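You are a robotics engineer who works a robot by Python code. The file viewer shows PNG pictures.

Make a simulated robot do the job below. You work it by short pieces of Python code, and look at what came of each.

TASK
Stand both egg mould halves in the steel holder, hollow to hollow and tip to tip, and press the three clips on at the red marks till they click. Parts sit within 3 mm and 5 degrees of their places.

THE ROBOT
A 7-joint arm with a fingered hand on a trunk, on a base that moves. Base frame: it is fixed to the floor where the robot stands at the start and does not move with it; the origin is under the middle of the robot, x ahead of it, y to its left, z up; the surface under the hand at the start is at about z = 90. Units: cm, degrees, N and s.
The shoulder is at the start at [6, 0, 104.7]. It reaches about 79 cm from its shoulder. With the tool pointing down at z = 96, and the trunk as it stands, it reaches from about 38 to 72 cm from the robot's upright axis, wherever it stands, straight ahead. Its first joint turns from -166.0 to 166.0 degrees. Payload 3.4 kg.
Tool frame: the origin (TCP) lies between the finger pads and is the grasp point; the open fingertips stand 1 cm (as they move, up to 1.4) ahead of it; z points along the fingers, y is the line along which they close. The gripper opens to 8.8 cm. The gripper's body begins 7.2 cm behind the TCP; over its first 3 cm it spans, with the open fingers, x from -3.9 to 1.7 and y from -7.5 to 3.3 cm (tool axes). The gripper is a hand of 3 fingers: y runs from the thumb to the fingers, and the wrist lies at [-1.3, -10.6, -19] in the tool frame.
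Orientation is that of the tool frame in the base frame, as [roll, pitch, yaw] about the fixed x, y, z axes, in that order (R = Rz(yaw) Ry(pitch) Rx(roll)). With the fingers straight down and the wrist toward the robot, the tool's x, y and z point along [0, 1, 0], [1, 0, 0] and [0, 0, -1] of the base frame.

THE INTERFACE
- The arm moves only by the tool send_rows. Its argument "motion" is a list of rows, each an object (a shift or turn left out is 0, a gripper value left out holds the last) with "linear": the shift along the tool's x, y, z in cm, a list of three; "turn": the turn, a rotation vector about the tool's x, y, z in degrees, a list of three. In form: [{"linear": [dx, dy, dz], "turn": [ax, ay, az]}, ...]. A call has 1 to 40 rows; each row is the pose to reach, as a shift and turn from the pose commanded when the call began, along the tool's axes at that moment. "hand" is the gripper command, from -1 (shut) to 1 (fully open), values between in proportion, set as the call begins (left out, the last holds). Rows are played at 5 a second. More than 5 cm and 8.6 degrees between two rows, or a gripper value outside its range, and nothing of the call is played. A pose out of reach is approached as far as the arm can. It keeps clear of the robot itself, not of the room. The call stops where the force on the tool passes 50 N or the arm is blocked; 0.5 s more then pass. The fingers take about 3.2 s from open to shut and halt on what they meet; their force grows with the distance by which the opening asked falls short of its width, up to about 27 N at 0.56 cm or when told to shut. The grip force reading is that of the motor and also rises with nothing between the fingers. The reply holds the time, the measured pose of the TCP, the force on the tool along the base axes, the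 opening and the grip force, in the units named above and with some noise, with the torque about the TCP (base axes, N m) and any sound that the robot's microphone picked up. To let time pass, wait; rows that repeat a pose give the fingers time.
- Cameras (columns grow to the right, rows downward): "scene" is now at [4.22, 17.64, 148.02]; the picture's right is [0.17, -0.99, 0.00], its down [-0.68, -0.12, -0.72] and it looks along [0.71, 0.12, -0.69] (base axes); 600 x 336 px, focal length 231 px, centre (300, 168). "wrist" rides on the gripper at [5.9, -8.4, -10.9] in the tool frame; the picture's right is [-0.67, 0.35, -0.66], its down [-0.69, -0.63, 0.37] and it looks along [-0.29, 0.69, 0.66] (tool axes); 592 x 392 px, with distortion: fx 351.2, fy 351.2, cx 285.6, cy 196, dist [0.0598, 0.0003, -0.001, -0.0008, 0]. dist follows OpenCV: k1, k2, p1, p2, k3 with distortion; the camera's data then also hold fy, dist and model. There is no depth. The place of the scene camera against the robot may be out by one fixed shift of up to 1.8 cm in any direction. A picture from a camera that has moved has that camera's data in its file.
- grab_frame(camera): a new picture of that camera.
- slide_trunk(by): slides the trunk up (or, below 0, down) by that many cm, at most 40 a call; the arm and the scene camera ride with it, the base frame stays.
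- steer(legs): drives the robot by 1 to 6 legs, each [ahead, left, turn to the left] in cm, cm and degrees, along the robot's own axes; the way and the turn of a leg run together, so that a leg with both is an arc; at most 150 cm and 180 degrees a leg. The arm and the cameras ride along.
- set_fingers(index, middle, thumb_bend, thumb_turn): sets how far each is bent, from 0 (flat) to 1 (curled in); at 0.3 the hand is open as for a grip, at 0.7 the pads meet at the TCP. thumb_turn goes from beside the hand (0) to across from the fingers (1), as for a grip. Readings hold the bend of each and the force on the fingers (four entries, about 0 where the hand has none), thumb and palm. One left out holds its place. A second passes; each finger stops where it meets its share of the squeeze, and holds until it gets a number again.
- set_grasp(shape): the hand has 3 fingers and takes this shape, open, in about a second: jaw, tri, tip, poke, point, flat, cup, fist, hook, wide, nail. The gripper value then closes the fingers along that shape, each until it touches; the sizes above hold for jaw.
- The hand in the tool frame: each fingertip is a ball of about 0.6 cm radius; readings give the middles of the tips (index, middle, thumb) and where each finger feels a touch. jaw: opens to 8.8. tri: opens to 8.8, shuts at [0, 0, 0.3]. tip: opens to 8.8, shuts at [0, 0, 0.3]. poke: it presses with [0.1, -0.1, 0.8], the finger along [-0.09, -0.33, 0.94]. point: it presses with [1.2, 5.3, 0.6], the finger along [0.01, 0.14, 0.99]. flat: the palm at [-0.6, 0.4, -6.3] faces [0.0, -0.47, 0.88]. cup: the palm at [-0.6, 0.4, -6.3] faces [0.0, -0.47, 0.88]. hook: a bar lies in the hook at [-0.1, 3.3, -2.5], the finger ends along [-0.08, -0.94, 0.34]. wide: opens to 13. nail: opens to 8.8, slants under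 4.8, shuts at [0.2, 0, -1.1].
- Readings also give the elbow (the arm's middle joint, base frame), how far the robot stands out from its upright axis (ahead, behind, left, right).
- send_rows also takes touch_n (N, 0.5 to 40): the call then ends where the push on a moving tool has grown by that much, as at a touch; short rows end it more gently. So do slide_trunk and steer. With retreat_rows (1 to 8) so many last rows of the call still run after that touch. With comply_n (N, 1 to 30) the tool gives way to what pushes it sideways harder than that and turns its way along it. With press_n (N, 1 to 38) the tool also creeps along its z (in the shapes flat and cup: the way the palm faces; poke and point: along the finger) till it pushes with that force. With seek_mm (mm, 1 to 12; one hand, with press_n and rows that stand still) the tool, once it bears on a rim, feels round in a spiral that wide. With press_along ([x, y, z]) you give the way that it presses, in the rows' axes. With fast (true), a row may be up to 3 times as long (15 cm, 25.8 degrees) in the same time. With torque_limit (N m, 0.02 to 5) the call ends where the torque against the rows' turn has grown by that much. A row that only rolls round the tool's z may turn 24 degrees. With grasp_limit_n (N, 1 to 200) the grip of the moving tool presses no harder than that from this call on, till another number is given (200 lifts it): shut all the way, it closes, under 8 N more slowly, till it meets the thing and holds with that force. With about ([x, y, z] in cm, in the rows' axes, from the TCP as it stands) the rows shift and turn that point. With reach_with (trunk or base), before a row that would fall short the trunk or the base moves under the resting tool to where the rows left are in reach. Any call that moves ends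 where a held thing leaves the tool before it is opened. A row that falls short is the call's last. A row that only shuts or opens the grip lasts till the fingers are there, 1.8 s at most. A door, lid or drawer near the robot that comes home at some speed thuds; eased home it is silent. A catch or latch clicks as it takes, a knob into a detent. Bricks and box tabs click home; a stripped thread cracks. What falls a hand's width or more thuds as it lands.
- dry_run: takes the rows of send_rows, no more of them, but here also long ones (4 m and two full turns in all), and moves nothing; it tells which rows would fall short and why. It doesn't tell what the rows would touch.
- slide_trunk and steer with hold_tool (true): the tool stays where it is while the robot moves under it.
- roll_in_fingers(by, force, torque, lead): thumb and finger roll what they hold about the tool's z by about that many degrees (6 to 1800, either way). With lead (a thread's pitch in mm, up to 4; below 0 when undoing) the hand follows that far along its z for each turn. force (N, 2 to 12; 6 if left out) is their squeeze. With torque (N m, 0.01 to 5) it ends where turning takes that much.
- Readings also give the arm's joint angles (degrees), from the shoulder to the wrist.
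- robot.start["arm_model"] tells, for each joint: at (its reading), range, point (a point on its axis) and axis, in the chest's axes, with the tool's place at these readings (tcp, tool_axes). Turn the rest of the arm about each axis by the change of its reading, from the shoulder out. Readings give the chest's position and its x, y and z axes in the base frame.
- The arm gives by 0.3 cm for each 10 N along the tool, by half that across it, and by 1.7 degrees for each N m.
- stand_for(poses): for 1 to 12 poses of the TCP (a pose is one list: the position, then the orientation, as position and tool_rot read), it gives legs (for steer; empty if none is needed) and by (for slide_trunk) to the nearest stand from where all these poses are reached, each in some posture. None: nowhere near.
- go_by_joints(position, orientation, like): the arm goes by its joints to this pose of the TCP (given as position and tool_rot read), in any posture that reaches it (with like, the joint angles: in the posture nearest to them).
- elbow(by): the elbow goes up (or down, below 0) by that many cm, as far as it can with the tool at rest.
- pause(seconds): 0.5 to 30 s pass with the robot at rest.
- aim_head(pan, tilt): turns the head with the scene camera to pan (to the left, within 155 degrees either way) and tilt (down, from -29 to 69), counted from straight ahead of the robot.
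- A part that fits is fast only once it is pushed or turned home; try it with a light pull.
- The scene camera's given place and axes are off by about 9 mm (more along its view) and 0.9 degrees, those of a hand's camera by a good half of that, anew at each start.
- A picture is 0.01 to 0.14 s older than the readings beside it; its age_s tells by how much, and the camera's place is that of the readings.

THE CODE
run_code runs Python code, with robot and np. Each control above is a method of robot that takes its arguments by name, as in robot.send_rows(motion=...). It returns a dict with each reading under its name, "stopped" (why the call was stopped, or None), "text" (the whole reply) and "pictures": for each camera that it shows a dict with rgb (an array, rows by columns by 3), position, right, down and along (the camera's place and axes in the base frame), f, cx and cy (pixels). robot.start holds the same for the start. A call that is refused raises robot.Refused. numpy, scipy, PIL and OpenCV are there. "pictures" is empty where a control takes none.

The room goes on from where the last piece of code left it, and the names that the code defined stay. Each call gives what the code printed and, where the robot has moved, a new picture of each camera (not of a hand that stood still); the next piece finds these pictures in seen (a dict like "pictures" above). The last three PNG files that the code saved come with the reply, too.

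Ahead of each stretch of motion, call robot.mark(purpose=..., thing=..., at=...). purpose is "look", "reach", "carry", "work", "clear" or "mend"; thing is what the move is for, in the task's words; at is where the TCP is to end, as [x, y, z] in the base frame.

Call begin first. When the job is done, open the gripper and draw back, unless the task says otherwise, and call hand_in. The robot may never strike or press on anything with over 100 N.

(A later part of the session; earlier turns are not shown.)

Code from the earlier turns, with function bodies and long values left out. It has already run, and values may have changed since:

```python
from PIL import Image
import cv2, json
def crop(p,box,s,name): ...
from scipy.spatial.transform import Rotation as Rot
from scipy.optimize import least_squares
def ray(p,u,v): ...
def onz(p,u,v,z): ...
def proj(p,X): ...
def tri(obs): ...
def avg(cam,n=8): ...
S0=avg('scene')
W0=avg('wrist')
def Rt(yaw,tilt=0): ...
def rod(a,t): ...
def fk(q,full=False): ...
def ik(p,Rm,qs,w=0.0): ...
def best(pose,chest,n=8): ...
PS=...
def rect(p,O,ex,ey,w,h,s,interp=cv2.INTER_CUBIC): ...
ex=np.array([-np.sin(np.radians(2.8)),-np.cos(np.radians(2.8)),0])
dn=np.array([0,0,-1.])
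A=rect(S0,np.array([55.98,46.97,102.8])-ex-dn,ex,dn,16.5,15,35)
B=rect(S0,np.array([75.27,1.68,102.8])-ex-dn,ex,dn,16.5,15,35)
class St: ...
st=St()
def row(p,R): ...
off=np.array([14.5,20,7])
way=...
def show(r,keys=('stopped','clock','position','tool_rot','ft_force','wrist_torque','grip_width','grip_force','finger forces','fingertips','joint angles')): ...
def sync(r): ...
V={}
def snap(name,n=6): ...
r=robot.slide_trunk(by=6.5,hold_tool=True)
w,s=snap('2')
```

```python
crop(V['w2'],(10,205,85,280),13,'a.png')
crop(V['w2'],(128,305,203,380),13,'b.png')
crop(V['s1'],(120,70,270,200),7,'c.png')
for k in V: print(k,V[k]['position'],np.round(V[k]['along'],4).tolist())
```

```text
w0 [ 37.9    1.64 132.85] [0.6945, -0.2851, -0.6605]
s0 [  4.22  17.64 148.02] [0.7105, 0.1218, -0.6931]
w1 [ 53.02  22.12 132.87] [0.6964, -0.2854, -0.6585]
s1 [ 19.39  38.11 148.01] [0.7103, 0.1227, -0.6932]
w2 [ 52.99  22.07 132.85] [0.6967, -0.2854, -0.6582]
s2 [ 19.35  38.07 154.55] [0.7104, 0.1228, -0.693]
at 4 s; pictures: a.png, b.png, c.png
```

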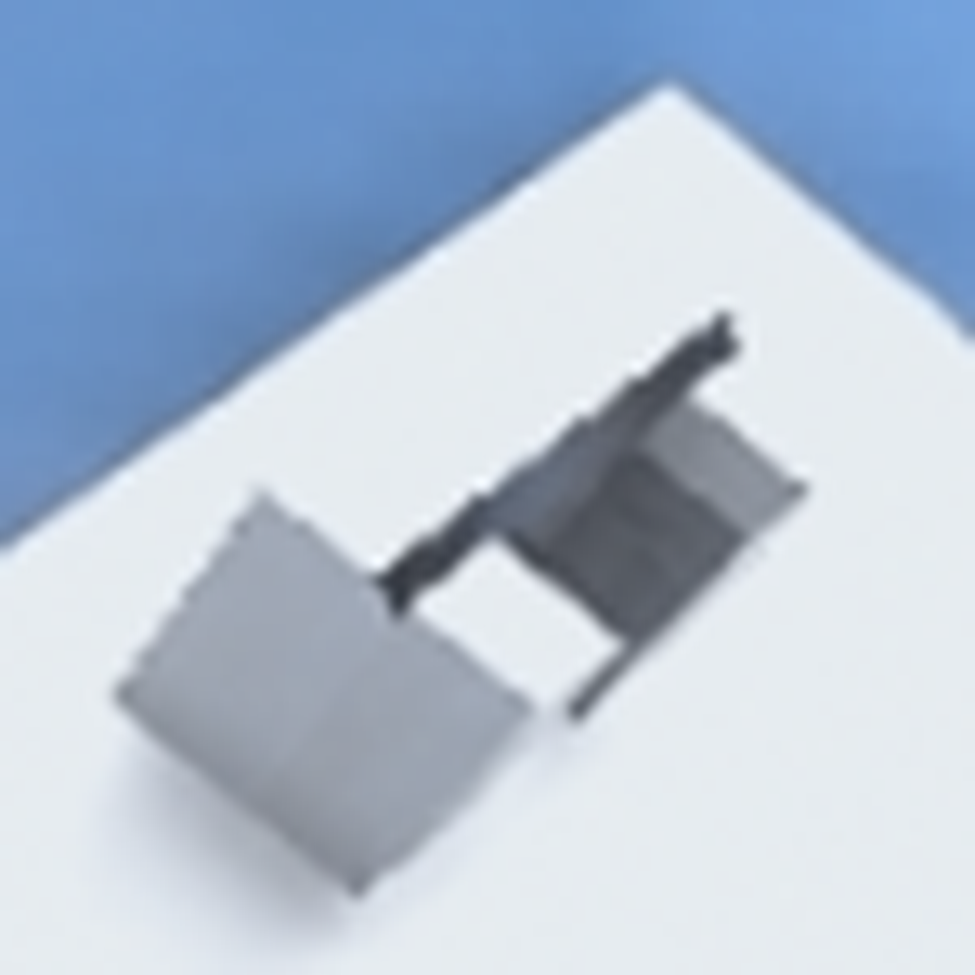

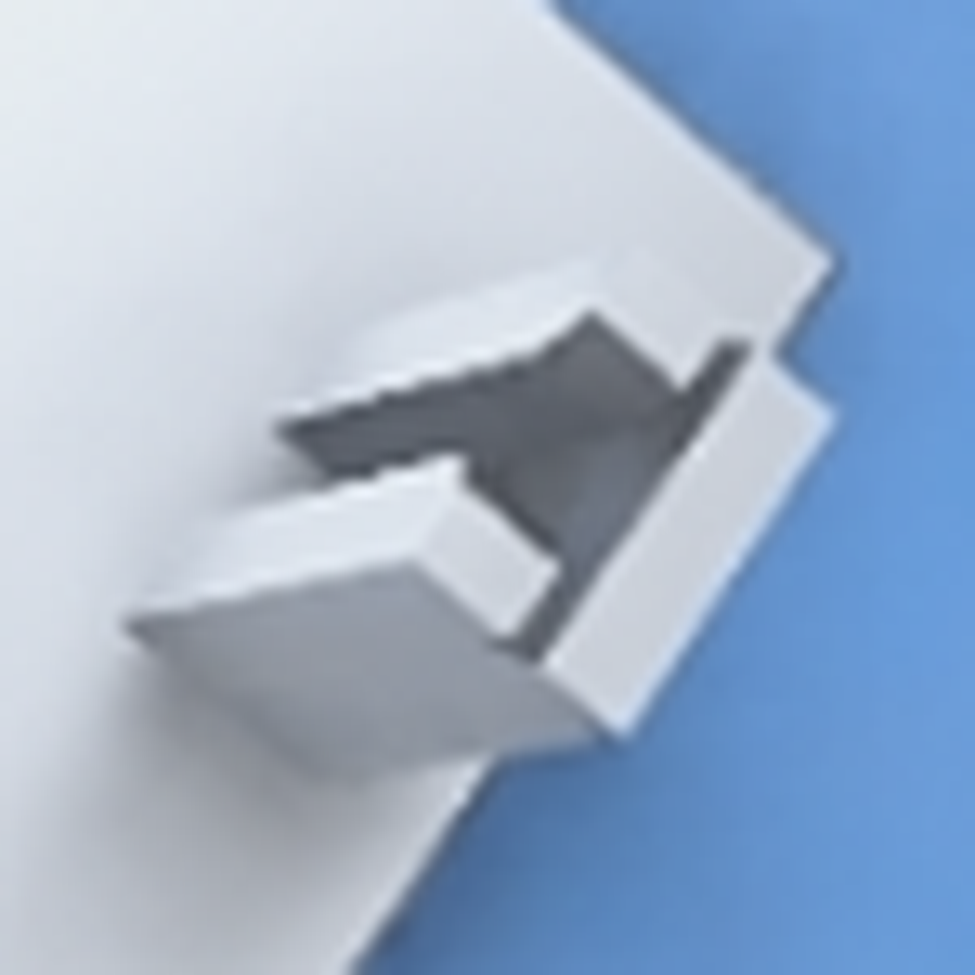

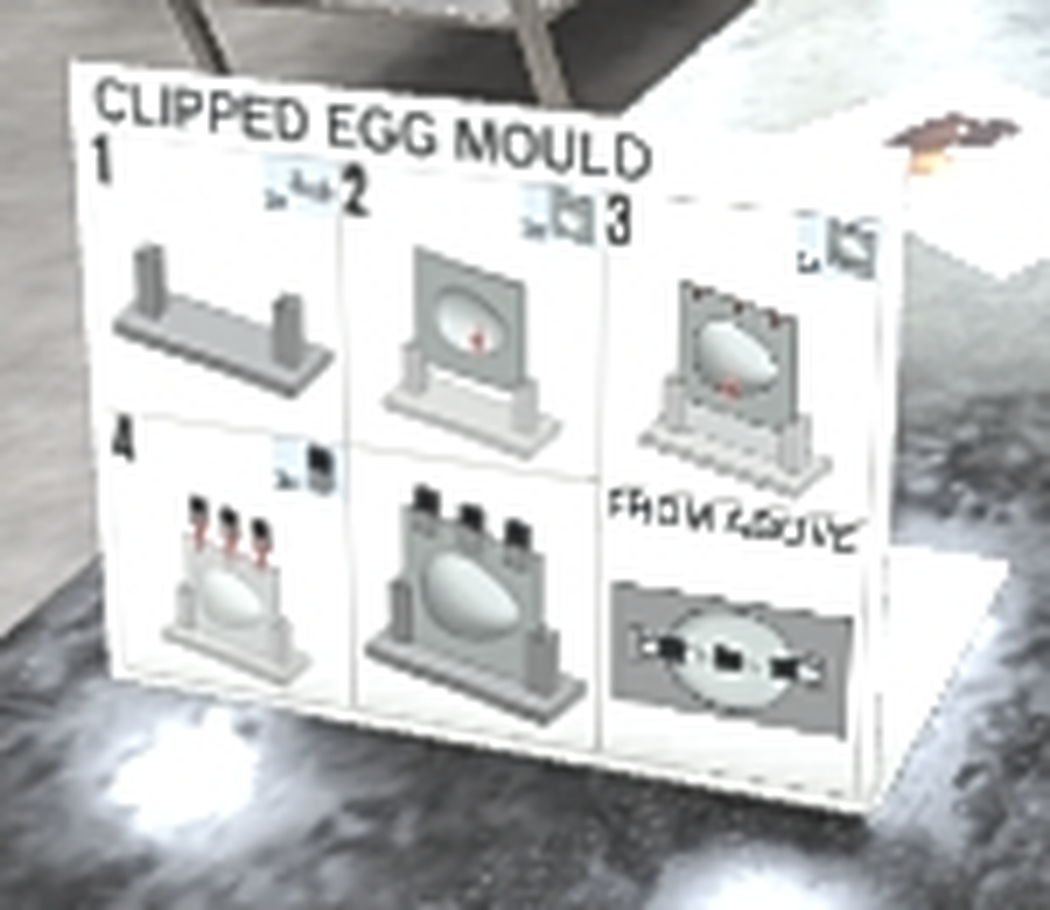

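```python
from scipy.interpolate import PchipInterpolator
from scipy.spatial.transform import Slerp
def hv(w): return float(np.clip(-1+2*w/8.8,-1,1))
def plan(way,step=3.5,ang=8.0,ease=True):
    ps=[st.p]+[np.array(w[0],float) for w in way];Rs=[st.R]+[w[1] for w in way]
    d=[max(np.linalg.norm(ps[i+1]-ps[i])/step,(Rs[i].inv()*Rs[i+1]).magnitude()*180/np.pi/ang,1e-3) for i in range(len(way))]
    t=np.r_[0,np.cumsum(d)];f=PchipInterpolator(t,np.array(ps));sl=Slerp(t,Rot.concatenate(Rs))
    n=max(1,int(np.ceil(t[-1])))
    wts=np.ones(n)
    if ease and t[-1]>0.6: wts=np.r_[0.5,np.ones(n-1),0.5]
    ts=np.clip(np.cumsum(wts)/wts.sum()*t[-1],0,t[-1])
    return [(f(x),sl(x)) for x in ts]
def go(way,step=3.5,ang=8.0,hold=0,ease=True,quiet=False,**kw):
    pl=plan(way,step,ang,ease);pl+= [pl[-1]]*hold
    r=robot.send_rows(motion=[row(*w) for w in pl],**kw)
    st.r=r
    if r['stopped'] or 'press_n' in kw or 'comply_n' in kw: sync(r)
    else: st.p,st.R=np.array(pl[-1][0]),pl[-1][1]
    if not quiet: brief(r)
    return r
def brief(r):
    print(' | '.join(l for l in r['text'].split('\n') if not l.startswith(('shape','elbow','stands','chest ax','head pan','robot x','trunk tr'))),'| cmd',st.p)
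Rw=Rot.from_euler('xyz',V['w2']['r']['tool_rot'],degrees=True)
CAMP=Rw.inv().apply(V['w2']['position']-np.array(V['w2']['r']['position']));CAMA=Rw.inv().apply(np.array([V['w2'][k] for k in('right','down','along')]))
print(CAMP,CAMA)
def vcam(p,R):
    c=dict(W0);c['position']=np.array(p)+R.apply(CAMP);c['right'],c['down'],c['along']=R.apply(CAMA);return c
pts={'hFL':[61,27,91.3],'hFR':[60,7.8,91.3],'hBL':[70,26.6,91.3],'hBR':[69,7.3,91.3],'LTL':[56,47,102.8],'LTR':[55.3,32.6,102.8],'LBR':[55.3,32.6,90.5],'shTR':[76,31.5,102.8],'shTL':[77,46,102.8],'clip1':[50,24,94.5],'clip3':[49.4,12,94.5]}
for p,y in(([58,21,117],130),([56,32,111],205),([55.5,40,107],267)):
    c=vcam(p,Rt(y));print(p,y,{k:proj(c,np.array(v))[0].round().tolist() for k,v in pts.items()})
```

```text
[  5.75  -8.43 -10.85] [[-0.67  0.35 -0.66]
 [-0.68 -0.63  0.37]
 [-0.29  0.7   0.66]]
[58, 21, 117] 130 {'hFL': [114.0, 261.0], 'hFR': [138.0, 493.0], 'hBL': [196.0, 250.0], 'hBR': [230.0, 438.0], 'LTL': [45.0, -13.0], 'LTR': [68.0, 155.0], 'LBR': [32.0, 215.0], 'shTR': [284.0, 172.0], 'shTL': [255.0, 64.0], 'clip1': [-41.0, 324.0], 'clip3': [-50.0, 551.0]}
[56, 32, 111] 205 {'hFL': [69.0, 440.0], 'hFR': [-1469.0, 1560.0], 'hBL': [121.0, 585.0], 'hBR': [-1631.0, 2651.0], 'LTL': [322.0, 212.0], 'LTR': [187.0, 280.0], 'LBR': [113.0, 313.0], 'shTR': [350.0, 671.0], 'shTL': [436.0, 444.0], 'clip1': [-68.0, 302.0], 'clip3': [-922.0, 584.0]}
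[55.5, 40, 107] 267 {'hFL': [-196.0, 277.0], 'hFR': [-1370.0, -270.0], 'hBL': [-791.0, 605.0], 'hBR': [-11521.0, -1057.0], 'LTL': [314.0, 363.0], 'LTR': [94.0, 178.0], 'LBR': [33.0, 254.0], 'shTR': [-1358919.0, 1087252.0], 'shTL': [-807.0, 4485.0], 'clip1': [-21.0, 78.0], 'clip3': [-306.0, -148.0]}
at 4 s; pictures: none, as the robot has not moved
```

```python
print(robot.dry_run(motion=[row(*w) for w in [([58,21,117],Rt(130)),([56,32,111],Rt(205)),([55.5,40,107],Rt(267))]])['text'])
r=go([([58,21,117],Rt(130))],hand=hv(4.0));w,s=snap('3');crop(w,(0,0,592,392),2,'a.png')
r=go([([56,32,111],Rt(205))]);w,s=snap('4');crop(w,(0,0,592,392),2,'b.png')
```

```text
every row is in reach
fingertips at the last pose, as now bent (base frame): [[50.7, 39.7, 106.8], [50.7, 41.1, 106.7], [60.6, 39.7, 106.9]]
clock: 5.5 | position: [58.11, 20.91, 116.97] | tool_rot: [179.8, 0.3, 129.9] | ft_force: [-0.6, 1.2, 0.8] | wrist_torque: [0.03, -0.02, 0.0] | grip_width: 4.01 | grip_force: 0.1 | bend: [0.52, 0.52, 0.5, 1.0] | finger forces: [0.0, 0.1, 0.0, 0.1, 0.1, 0.0] | fingertips: [[0.53, 2.58, 0.31], [-0.8, 2.56, 0.34], [0.03, -2.56, 0.16]] | joint angles: [0.5, -9.5, -12.0, 108.3, 31.1, 60.2, -63.3] | joints allow a turn about the tool's z of: [160.0, -90.0] | chest position: [15.07, 20.39, 111.25] | cmd [ 58.  21. 117.]
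clock: 8.3 | position: [56.11, 31.96, 110.9] | tool_rot: [-179.8, 0.3, -155.2] | ft_force: [0.0, 0.0, 0.1] | wrist_torque: [-0.01, 0.0, 0.0] | grip_width: 4.02 | grip_force: 0.0 | bend: [0.52, 0.52, 0.5, 1.0] | finger forces: [0.0, 0.1, 0.0, 0.0, 0.0, 0.0] | fingertips: [[0.53, 2.58, 0.31], [-0.8, 2.56, 0.34], [0.03, -2.56, 0.16]] | joint angles: [-7.6, 14.4, -5.0, 92.4, 35.2, 89.1, -117.8] | joints allow a turn about the tool's z of: [250.0, -60.0] | chest position: [15.1, 20.4, 111.25] | cmd [ 56.  32. 111.]
at 8 s; pictures: scene, wrist, a.png, b.png
```

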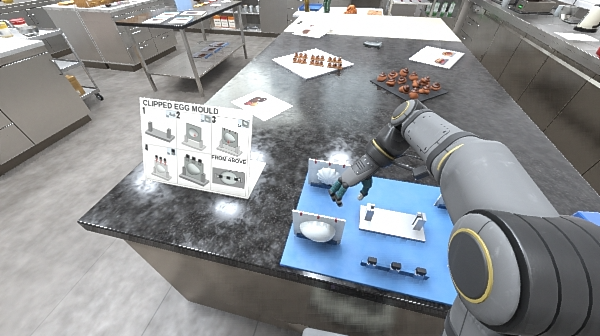

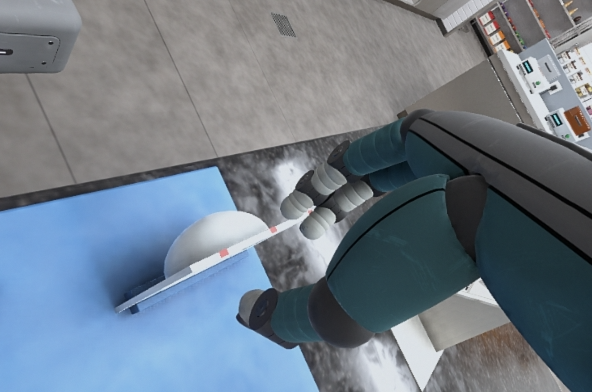

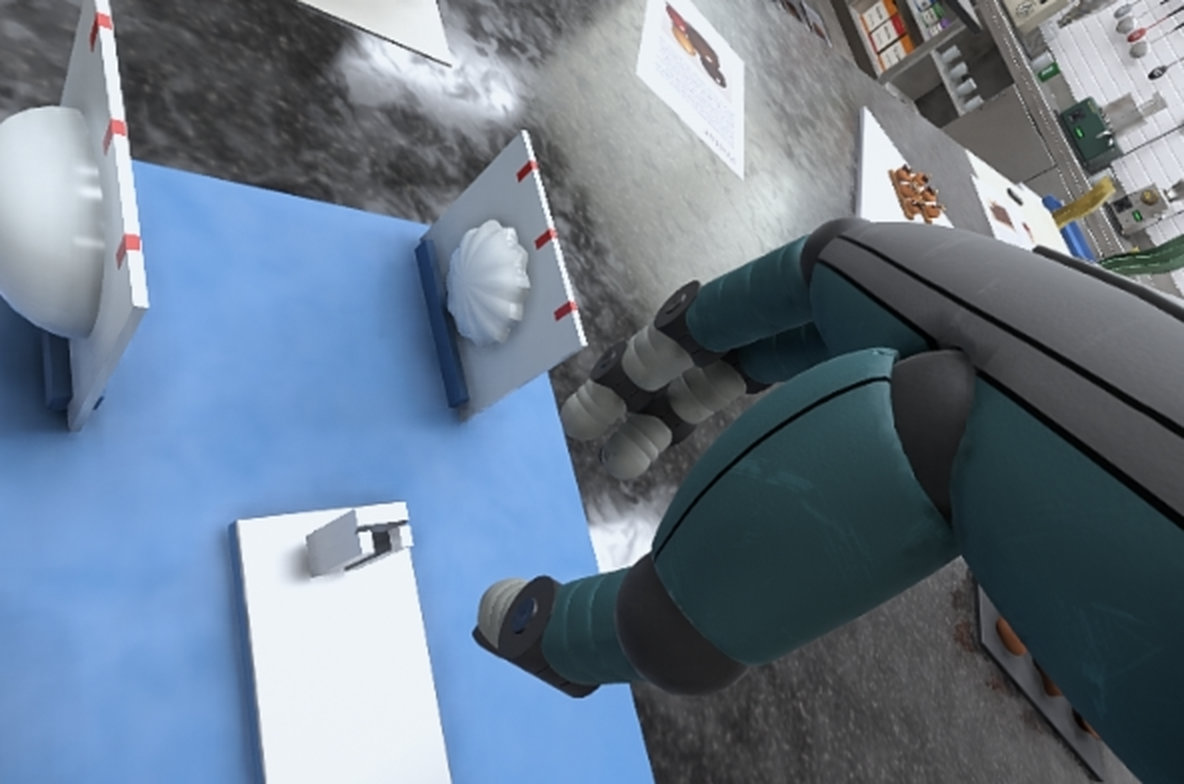

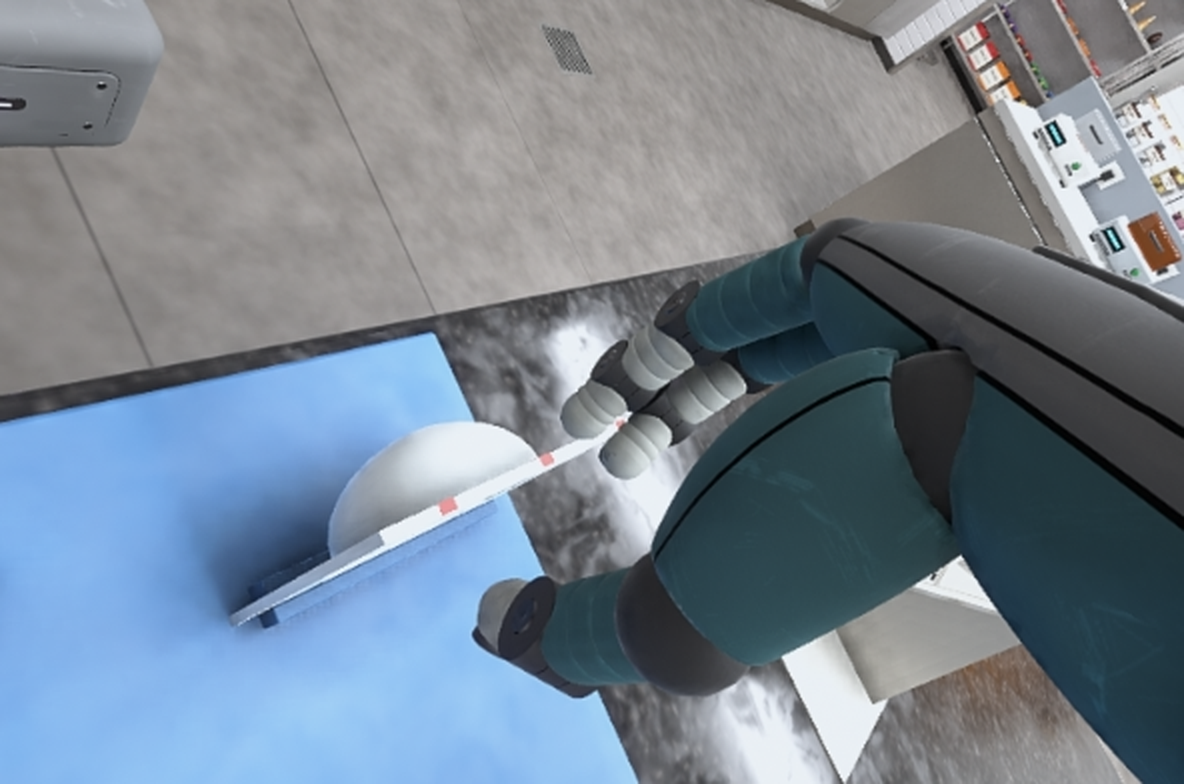

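```python
r=go([([55.5,40,106],Rt(267))]);w,s=snap('5');crop(w,(0,0,592,392),2,'a.png')
for k in V:
    if k[0]=='w':
        rr=V[k]['r'];Rw=Rot.from_euler('xyz',rr['tool_rot'],degrees=True)
        A=Rw.inv().apply(np.array([V[k][j] for j in('right','down','along')]))
        print(k,Rw.inv().apply(V[k]['position']-np.array(rr['position'])),Rot.from_matrix(A.T@CAMA).as_rotvec(degrees=True), fk(np.array(rr['joint angles']))[0]+rr['chest position']-rr['position'])
```

```text
clock: 11.2 | position: [55.49, 39.98, 105.93] | tool_rot: [180.0, -0.2, -93.1] | ft_force: [0.2, -0.8, 0.1] | wrist_torque: [0.02, 0.0, 0.01] | grip_width: 4.02 | grip_force: 0.1 | bend: [0.52, 0.52, 0.5, 1.0] | finger forces: [0.1, 0.0, 0.0, 0.0, 0.1, 0.0] | fingertips: [[0.53, 2.58, 0.31], [-0.8, 2.56, 0.34], [0.03, -2.56, 0.16]] | joint angles: [-19.0, 37.4, 8.1, 68.4, 13.1, 106.9, -149.8] | joints allow a turn about the tool's z of: [140.0, -40.0] | chest position: [15.12, 20.44, 111.25] | cmd [ 55.5  40.  106. ]
w0 [  5.86  -8.35 -10.91] [ 0.09 -0.08 -0.1 ] [ 0.11 -0.06  0.12]
w1 [  5.75  -8.44 -10.85] [0.02 0.01 0.01] [ 0.06 -0.23 -0.04]
w2 [  5.75  -8.43 -10.85] [ 0.  0. -0.] [ 0.08 -0.2   0.01]
w3 [  5.93  -8.46 -10.86] [ 0.22 -0.07 -0.06] [-0.04 -0.14  0.12]
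w4 [  5.95  -8.44 -10.85] [ 0.07 -0.03 -0.13] [-0.   -0.14  0.08]
w5 [  5.83  -8.45 -10.72] [ 0.17 -0.02 -0.09] [ 0.04 -0.19  0.  ]
at 11 s; pictures: scene, wrist, a.png
```

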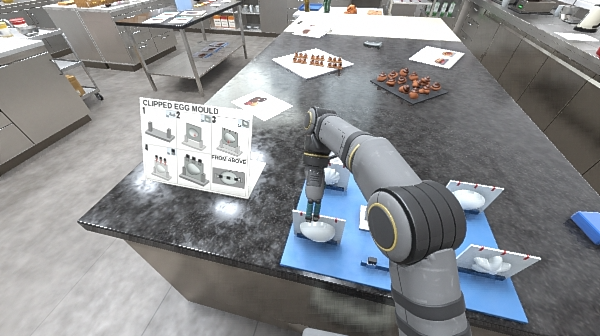

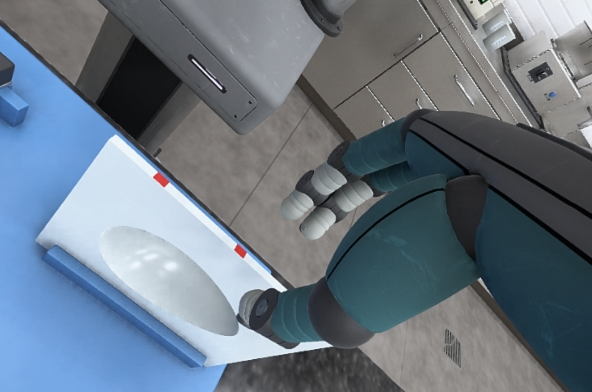

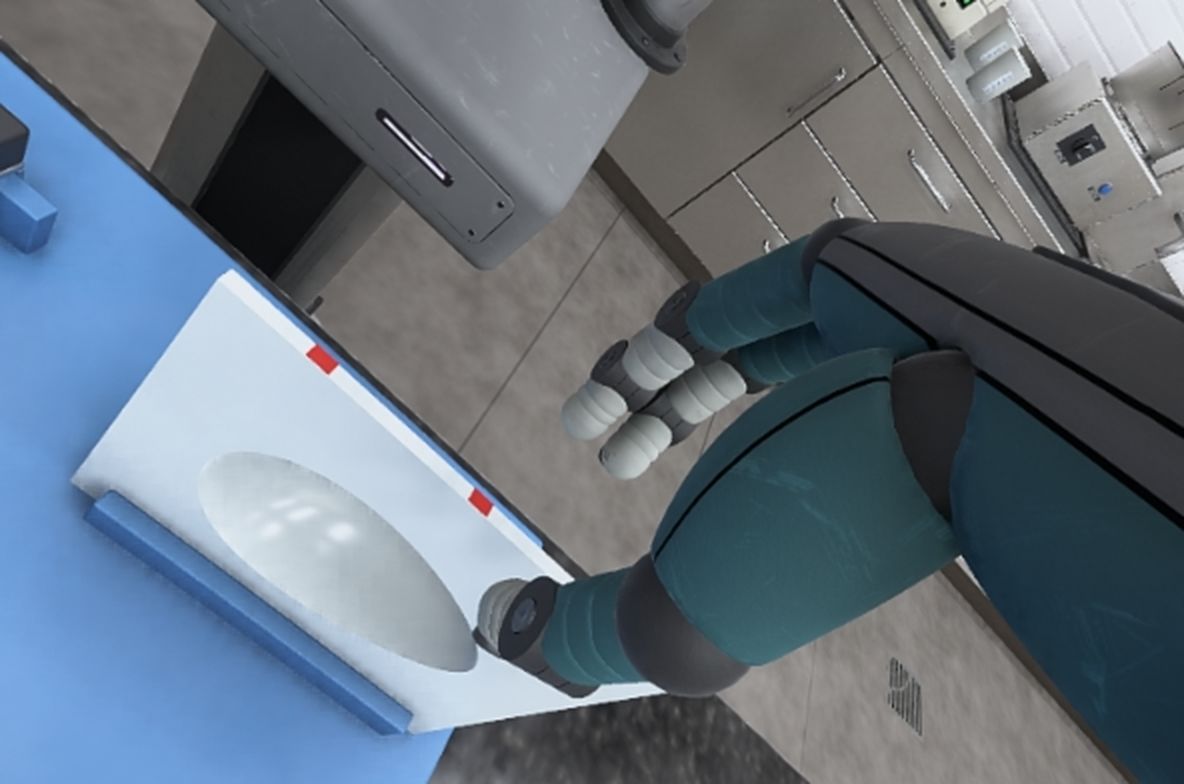

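```python
from PIL import ImageDraw
OBS={}
def add(v,s,d,o=(0,0)):
    for k,(a,b) in d.items(): OBS[(v,k)]=np.array([o[0]+a/s,o[1]+b/s])
add('w3',2,{'LTRf':(133,306),'LTRb':(148,306),'Lm3':(131,242),'Lm2':(118,128),'Lm1':(104,19),'LBRb':(78,428),'hFL':(238,521),'hBL':(405,503),'sTRf':(581,346),'pLfo':(356,511),'pLfob':(306,536),'pLfib':(311,577)})
add('w4',2,{'LTRf':(380,533),'LTRb':(386,546),'Lm3':(448,506),'Lm2':(546,460),'LBRb':(234,626),'matFL':(433,333)})
add('w5',2,{'LTRf':(232,270),'LTRb':(220,278),'Lm3':(322,359),'Lm2':(481,503),'LBRb':(71,481),'LBLb':(414,734),'matFL':(543,543)})
add('w2',2,{'sTRf':(203,181),'RTRf':(754,747)})
add('w2',13,{'hBL':(668,80),'pLfo':(260,488),'pLfob':(113,693),'pLfib':(358,897)},(10,205))
add('w2',13,{'hBR':(836,262),'pRfo':(625,742),'pRbo':(838,413),'pRfi':(543,660),'pRfib':(122,625)},(128,305))
add('w0',12,{'hBR':(787,548),'hFR':(122,983),'pRfo':(474,445),'pRbo':(684,319),'pRfi':(405,372),'pRfib':(114,553)},(70,85))
add('w0',8,{'RTLf':(430,96),'RBLf':(73,459),'Rm1':(540,212),'Rm2':(731,432),'Rm3':(912,640)},(180,85))
def montage(keys,name,h=8,s=10,cols=7,extra=None):
    W=2*h*s;im=Image.new('RGB',(cols*(W+4),((len(keys)-1)//cols+1)*(W+4)))
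    for i,k in enumerate(keys):
        u,v=OBS[k];src=Image.fromarray(V[k[0]]['rgb'])
        t=src.transform((W,W),Image.EXTENT,(u-h,v-h,u+h,v+h),Image.BICUBIC);d=ImageDraw.Draw(t);c=W/2
        for a,b in((-14,-4),(4,14)): d.line([c+a,c,c+b,c],fill=(0,255,0));d.line([c,c+a,c,c+b],fill=(0,255,0))
        d.text((2,2),k[0]+' '+k[1],fill=(255,0,255));im.paste(t,((i%cols)*(W+4),(i//cols)*(W+4)))
    im.save(name)
montage(list(OBS),'a.png')
```

```text
at 11 s; pictures: a.png
```

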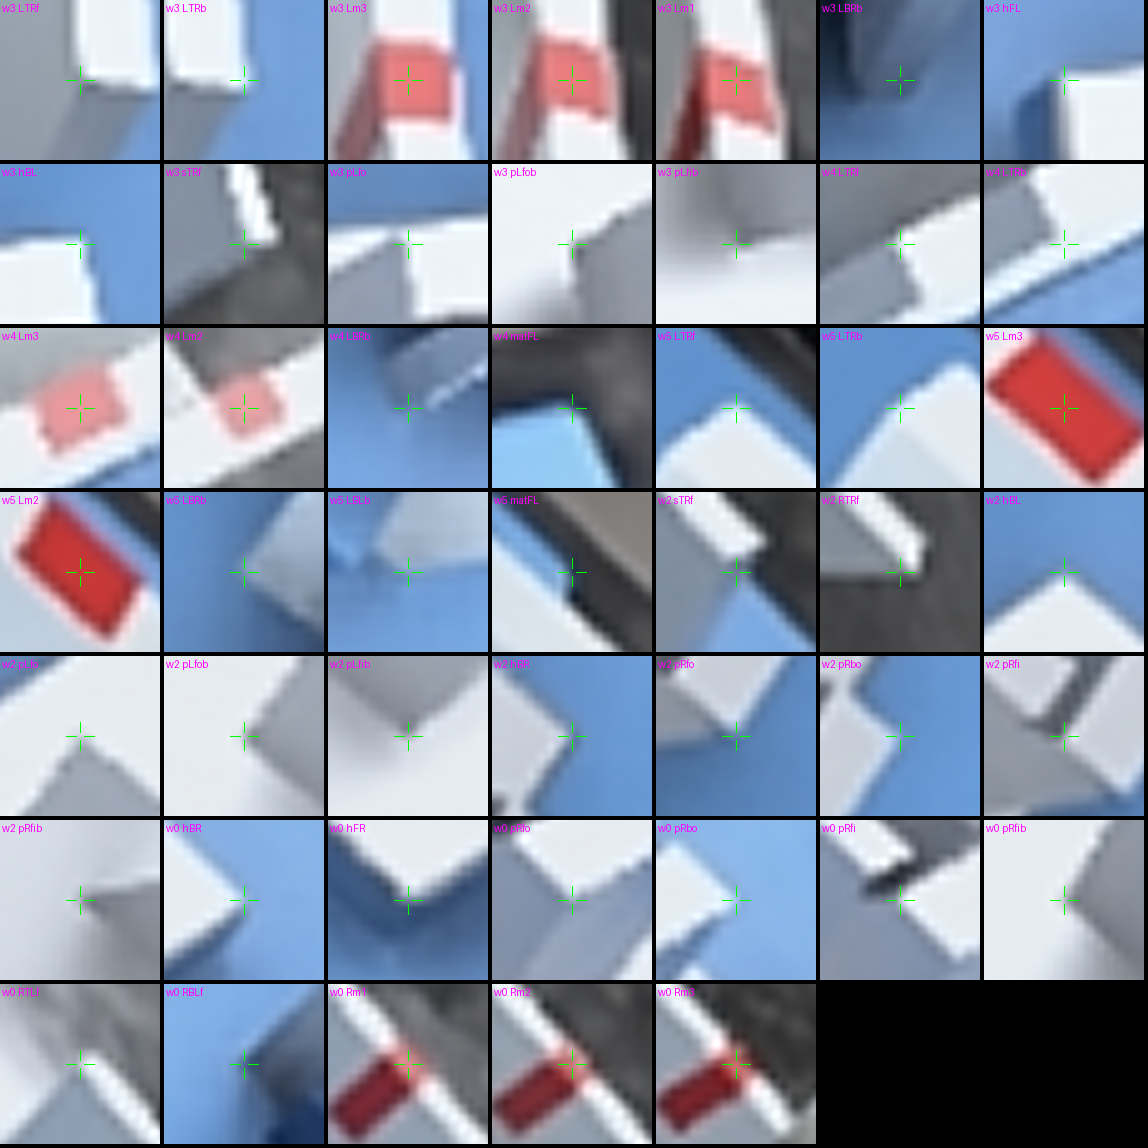

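```python
def adj(v,d):
    for k,x in d.items(): OBS[(v,k)]=OBS[(v,k)]+np.array(x)
adj('w3',dict(LTRf=(-.3,.5),LTRb=(.7,1),Lm3=(.6,.1),Lm2=(.3,-.2),Lm1=(.2,.8),LBRb=(.2,1.3),hFL=(-.3,-.4),hBL=(.4,-.9),sTRf=(0,.4),pLfo=(-.5,-.9),pLfob=(-.2,.6),pLfib=(0,.5)))
adj('w4',dict(LTRf=(-.3,0),LTRb=(-.8,-.7),Lm2=(.3,-.3),LBRb=(-.3,-.3),matFL=(.3,-.8)))
adj('w5',dict(LTRf=(-.1,-.8),LTRb=(-.3,-.4),Lm3=(.2,.1),Lm2=(-.1,-.4),LBLb=(-1.5,0),matFL=(0,1)))
adj('w2',dict(sTRf=(0,-.8),RTRf=(.8,.3)))
add('s0',14,{'Lm1':(195,125),'Lm2':(397,155),'Lm3':(605,185)},(228,140))
add('s0',14,{'Rm1':(320,145),'Rm2':(525,168),'Rm3':(733,193)},(365,118))
add('s0',13,{'hFL':(142,400),'hFR':(870,515),'hBR':(887,288)},(290,140))
# name: (prior, sigma)
PR=dict(zm=(90.3,.4),W=(14.3,1),H=(12,1),T=(.5,.2),ms=(4.7,.5),
 Lx=(55.5,3),Ly=(40,3),La=(-3,5),Ll=(0,3),Rx=(74.8,3),Ry=(-5.6,3),Ra=(-3,5),Rl=(0,3),
 Hx=(65,3),Hy=(17,3),Ha=(-3,5),ha=(9.7,1),hb=(4.5,1),hz=(91.3,1),po=(8.2,1),pw=(1.4,1),pz=(96,2),pi=(7.4,1),pii=(6.2,1),
 sx=(76,5),sy=(31,5),mx=(46,3),my=(48,3))
for i in range(3): PR['wt%d'%i]=(0,.35);PR['wr%d'%i]=(0,.4);PR['st%d'%i]=(0,1.2);PR['sr%d'%i]=(0,.7)
def Rz(a): return rod(np.array([0,0,1.]),np.radians(a))
def Ry(a): return rod(np.array([0,1.,0]),np.radians(a))
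def platept(k,x):
    if k[0]=='m': return np.array([0,(2-int(k[1]))*x['ms'],x['H']])
    return np.array([{'f':-.5,'b':.5}[k[2]]*x['T'],{'L':.5,'R':-.5}[k[1]]*x['W'],x['H']*(k[0]=='T')])
EXTRA={}
def point(k,x,v=None):
    if k in EXTRA: return EXTRA[k](x,v)
    if k[0] in 'LR':
        n=k[0];return np.array([x[n+'x'],x[n+'y'],x['zm']+x['H']])+Rz(x[n+'a'])@Ry(x[n+'l'])@(platept(k[1:],x)-[0,0,x['H']])
    if k=='sTRf': return np.array([x['sx'],x['sy'],x['zm']+x['H']])
    if k=='matFL': return np.array([x['mx'],x['my'],x['zm']])
    if k[0]=='h': l=[{'F':-1,'B':1}[k[1]]*x['hb'],{'L':1,'R':-1}[k[2]]*x['ha'],x['hz']]
    if k[0]=='p':
        sy={'L':1,'R':-1}[k[1]];sx={'f':-1,'b':1}[k[2]];t=k[3:]
        l=[sx*x['pw'],sy*{'o':x['po'],'ob':x['po'],'i':x['pi'],'ib':x['pii']}[t],x['hz'] if t[-1]=='b' else x['pz']]
    return np.array([x['Hx'],x['Hy'],0])+Rz(x['Ha'])@np.array(l)
CP=np.array([5.87,-8.42,-10.87])
def cam(v,x):
    c=dict(V[v]);A=np.array([c['right'],c['down'],c['along']]).T;n=v[0]
    pos=c['position']+A@np.array([x[n+'t%d'%i] for i in range(3)])
    A=A@Rot.from_rotvec([x[n+'r%d'%i] for i in range(3)],degrees=True).as_matrix()
    if v+'_0' in x:
        pos=pos+np.array([x[v+'_%d'%i] for i in range(3)]);A=Rot.from_rotvec([x[v+'_%d'%i] for i in range(3,6)],degrees=True).as_matrix()@A
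    c['position']=pos;c['right'],c['down'],c['along']=A.T;return c
SIG={}
def BA(verbose=True,more=None):
    views=sorted({k[0] for k in OBS});pr=dict(PR)
    for v in views:
        for i in range(6): pr[v+'_%d'%i]=(0,(.07 if i<3 else .1)*(2 if v[1:]=='0' else 1))
    names=list(pr);m=np.array([pr[k][0] for k in names],float);sg=np.array([pr[k][1] for k in names],float)
    def f(z):
        x=dict(zip(names,m+z*sg));cs={v:cam(v,x) for v in views}
        res=[(proj(cs[v],point(k,x,v))[0]-uv)/SIG.get((v,k),.5) for (v,k),uv in OBS.items()]
        return np.r_[np.concatenate(res),z,more(x) if more else []]
    z0=np.array([(X[k]-pr[k][0])/pr[k][1] if 'X' in globals() and k in X else 0 for k in names])
    s=least_squares(f,z0,loss='soft_l1',f_scale=2);x=dict(zip(names,m+s.x*sg));sd=np.sqrt(np.diag(np.linalg.inv(s.jac.T@s.jac)))*sg
    if verbose:
        print(', '.join('%s=%.2f±%.2f'%(k,x[k],e) for k,e in zip(names,sd) if '_' not in k))
        for v in views: print(v,np.array([x[v+'_%d'%i] for i in range(6)]),end='; ')
        rs=s.fun[:2*len(OBS)].reshape(-1,2);print('rms',np.sqrt((rs**2).mean()),[(k,r.round(1).tolist()) for k,r in zip(OBS,rs) if np.abs(r).max()>2])
    return x
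SIG[('w5','matFL')]=2;SIG[('w3','LBRb')]=1;SIG[('w5','LBLb')]=1
X=BA()
def tipsw(v):
    rr=V[v]['r'];return np.array(rr['position'])+Rot.from_euler('xyz',rr['tool_rot'],degrees=True).apply(rr['fingertips'])
def drawtips(v,c,box,s,name):
    im=Image.fromarray(V[v]['rgb']).crop(box);im=im.resize((im.width*s,im.height*s),Image.BICUBIC);d=ImageDraw.Draw(im)
    for cc,col in((V[v],'red'),(c,'lime')):
        for t in tipsw(v):
            n=t-cc['position'];n/=np.linalg.norm(n);e1=np.cross(n,[0,0,1]);e1/=np.linalg.norm(e1);e2=np.cross(n,e1);a=np.linspace(0,6.29,40)
            uv=(proj(cc,t+.6*(np.outer(np.cos(a),e1)+np.outer(np.sin(a),e2)))-box[:2])*s;d.line([tuple(u) for u in uv],fill=col)
    im.save(name)
drawtips('w4',cam('w4',X),(220,170,370,350),6,'a.png')
```

```text
zm=90.77±0.31, W=14.04±0.09, H=12.61±0.12, T=0.38±0.02, ms=4.61±0.03, Lx=55.32±0.07, Ly=39.00±0.08, La=-3.49±0.30, Ll=-1.89±0.17, Rx=73.72±0.21, Ry=-5.39±0.18, Ra=-3.81±0.59, Rl=-2.25±0.71, Hx=64.59±0.12, Hy=16.79±0.09, Ha=-3.53±0.28, ha=9.43±0.06, hb=4.43±0.04, hz=92.06±0.33, po=8.23±0.05, pw=1.31±0.02, pz=97.50±0.32, pi=7.42±0.06, pii=6.15±0.04, sx=75.72±0.14, sy=30.64±0.12, mx=46.48±0.14, my=47.94±0.17, wt0=-0.33±0.20, wr0=-0.16±0.22, st0=0.52±0.67, sr0=0.17±0.49, wt1=0.27±0.13, wr1=-0.17±0.17, st1=0.06±0.64, sr1=0.00±0.49, wt2=0.12±0.21, wr2=0.18±0.18, st2=1.27±0.48, sr2=0.22±0.29
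s0 [ 0.01 -0.01 -0.01  0.01 -0.01 -0.01]; w0 [-0.   -0.09 -0.   -0.05 -0.06 -0.15]; w2 [-0.01  0.02 -0.01 -0.03  0.01  0.04]; w3 [ 0.01  0.02  0.03  0.03 -0.02 -0.01]; w4 [ 0.   -0.02  0.01 -0.08 -0.01 -0.06]; w5 [-0.    0.01 -0.05 -0.02  0.02  0.05]; rms 0.6964285978318949 [(('w3', 'LTRb'), [-2.3, -0.3]), (('w3', 'hBL'), [-4.0, 0.7])]
at 11 s; pictures: a.png
```

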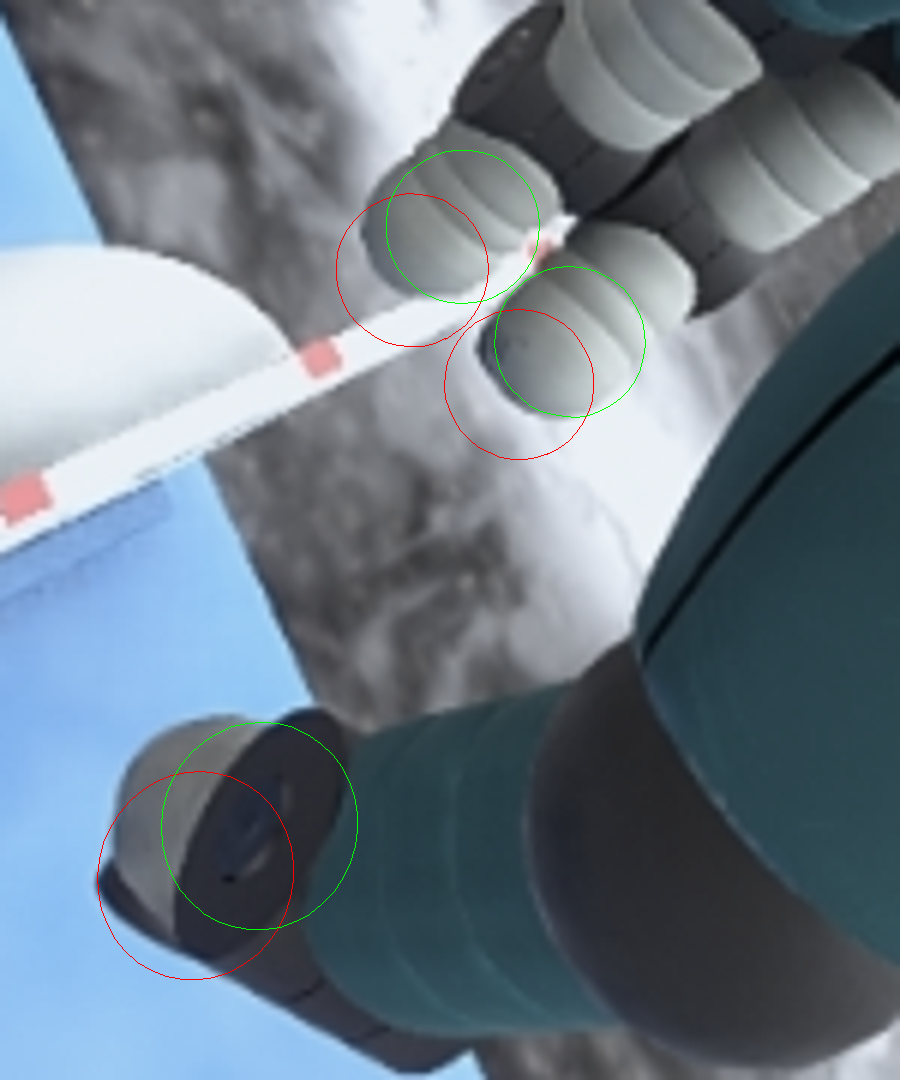

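```python
OBS[('w3','pLbo')]=OBS.pop(('w3','hBL'));SIG[('w3','pLbo')]=1.5
def toolpose(v,x):
    # tool pose that goes with the wrist picture v (nominal mount), with the fitted per-view correction
    c=V[v];A=np.array([c['right'],c['down'],c['along']]).T;pos=c['position']
    if v+'_0' in x:
        pos=pos+np.array([x[v+'_%d'%i] for i in range(3)]);A=Rot.from_rotvec([x[v+'_%d'%i] for i in range(3,6)],degrees=True).as_matrix()@A
    R=A@CA.T;return pos-R@CP,R
CA=(Rot.from_rotvec([.11,-.04,-.07],degrees=True)*Rot.from_matrix(CAMA.T)).as_matrix()
for i in range(3):
    EXTRA['tip%d'%i]=(lambda i:lambda x,v:(lambda p,R:p+R@np.array(V[v]['r']['fingertips'][i]))(*toolpose(v,x)))(i);SIG[('w4','tip%d'%i)]=2
add('w4',6,{'tip0':(437,222),'tip1':(553,343),'tip2':(212,825)},(220,170))
X=BA()
drawtips('w4',cam('w4',X),(220,170,370,350),5,'a.png')
c=cam('w5',X);O=point('LTRb',X);ex=point('LTLb',X)-O;ex/=np.linalg.norm(ex);ey=point('LBRb',X)-O;ey/=np.linalg.norm(ey)
Image.fromarray(rect(c,O-ex-ey,ex,ey,16,15,50)).save('b.png')
print(point('Lm2',X))
```

```text
zm=90.87±0.20, W=14.05±0.08, H=12.63±0.12, T=0.38±0.02, ms=4.61±0.03, Lx=55.33±0.06, Ly=39.02±0.08, La=-3.46±0.28, Ll=-1.90±0.17, Rx=73.72±0.21, Ry=-5.40±0.15, Ra=-3.75±0.57, Rl=-2.31±0.70, Hx=64.60±0.12, Hy=16.78±0.08, Ha=-3.51±0.27, ha=9.44±0.06, hb=4.41±0.04, hz=92.16±0.20, po=8.24±0.05, pw=1.30±0.02, pz=97.62±0.18, pi=7.43±0.05, pii=6.15±0.04, sx=75.72±0.12, sy=30.64±0.12, mx=46.47±0.14, my=47.96±0.16, wt0=-0.21±0.06, wr0=-0.17±0.22, st0=0.51±0.67, sr0=0.15±0.49, wt1=0.23±0.07, wr1=-0.19±0.15, st1=-0.05±0.62, sr1=0.01±0.49, wt2=0.03±0.10, wr2=0.16±0.16, st2=1.15±0.42, sr2=0.22±0.29
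s0 [ 0.01 -0.   -0.01  0.01 -0.01 -0.01]; w0 [ 0.01 -0.09 -0.   -0.05 -0.06 -0.14]; w2 [-0.    0.03 -0.01 -0.01  0.02  0.04]; w3 [-0.    0.02  0.04  0.03 -0.04 -0.01]; w4 [-0.01 -0.02  0.01 -0.09 -0.   -0.06]; w5 [ 0.01 -0.   -0.06 -0.02  0.02  0.06]; rms 0.5722136554557142 [(('w3', 'LTRb'), [-2.3, -0.4])]
[ 55.33  39.02 103.5 ]
at 11 s; pictures: a.png, b.png
```

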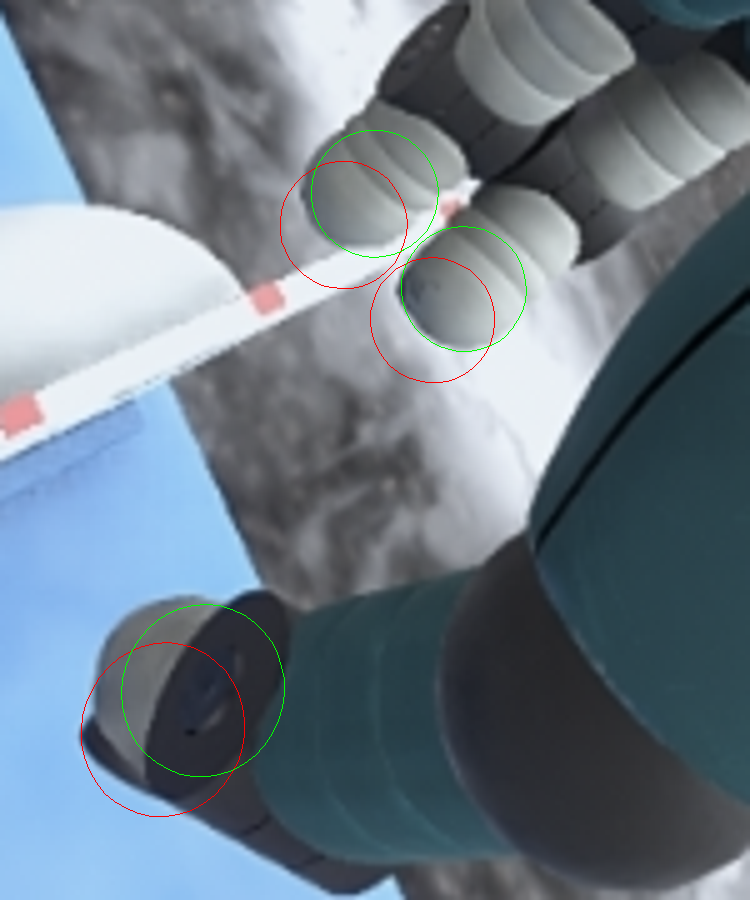

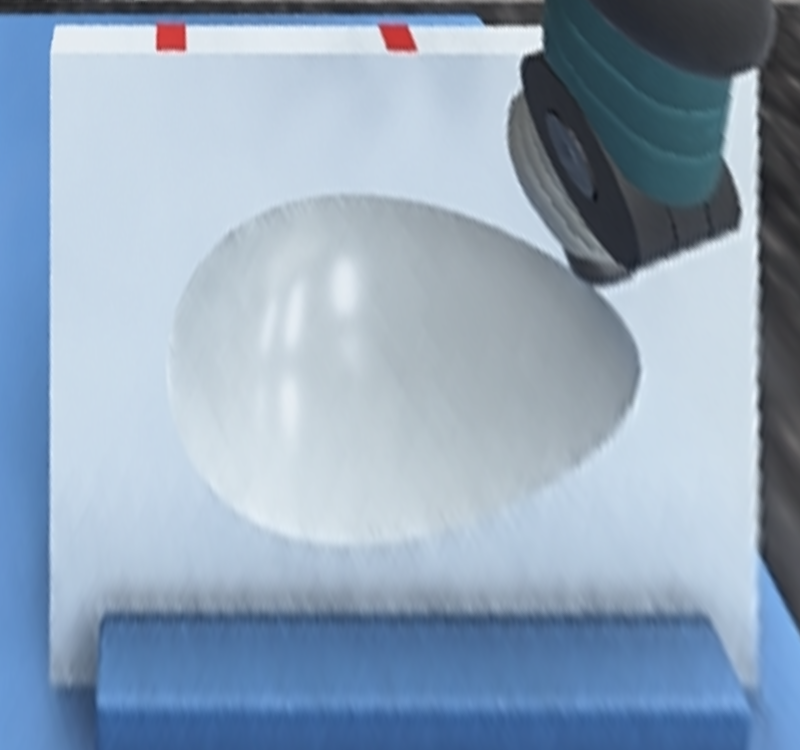

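```python
robot.mark(purpose='reach',thing='left egg mould half',at=[55.37,39.02,102.6])
r=go([([55.38,39.1,104.3],Rt(266.6)),([55.37,39.02,102.6],Rt(266.5))],step=1.2,hand=hv(2.2))
w,s=snap('6')
r=robot.send_rows(motion=[{}]*3,hand=-1,grasp_limit_n=20);st.r=r;brief(r)
w,s=snap('7');crop(w,(0,0,592,392),2,'a.png')
```

```text
clock: 12.8 | position: [55.69, 39.12, 102.59] | tool_rot: [179.9, 0.1, -93.4] | ft_force: [1.7, 0.0, 0.1] | wrist_torque: [0.02, -0.01, 0.03] | grip_width: 1.83 | grip_force: 0.0 | bend: [0.61, 0.61, 0.62, 1.0] | finger forces: [0.1, 0.0, 0.0, 0.0, 0.0, 0.1] | fingertips: [[0.51, 1.6, 0.28], [-0.87, 1.51, 0.33], [0.04, -1.53, 0.18]] | joint angles: [-19.3, 38.3, 5.5, 72.9, 13.5, 102.1, -153.0] | joints allow a turn about the tool's z of: [130.0, -50.0] | chest position: [15.12, 20.43, 111.23] | cmd [ 55.37  39.02 102.6 ]
clock: 14.6 | position: [55.7, 39.13, 102.57] | tool_rot: [179.9, 0.1, -93.4] | ft_force: [-0.2, -0.1, -0.5] | mean force: [-0.19, 0.1, 0.14] | wrist_torque: [0.04, 0.02, -0.01] | grip_width: 0.0 | grip_force: 19.5 | bend: [0.7, 0.69, 0.7, 1.0] | finger forces: [12.2, 7.8, 0.0, 0.0, 19.9, 0.1] | fingertips: [[0.53, 0.61, 0.31], [-0.95, 0.53, 0.38], [0.02, -0.53, 0.27]] | touch: [[0.5, 0.35, 0.27], [-0.92, 0.34, 0.36], [-0.08, -0.13, 0.27]] | joint angles: [-19.3, 38.3, 5.6, 72.9, 13.5, 102.0, -153.0] | joints allow a turn about the tool's z of: [130.0, -50.0] | chest position: [15.2, 20.41, 111.17] | cmd [ 55.37  39.02 102.6 ]
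at 15 s; pictures: scene, wrist, a.png
```

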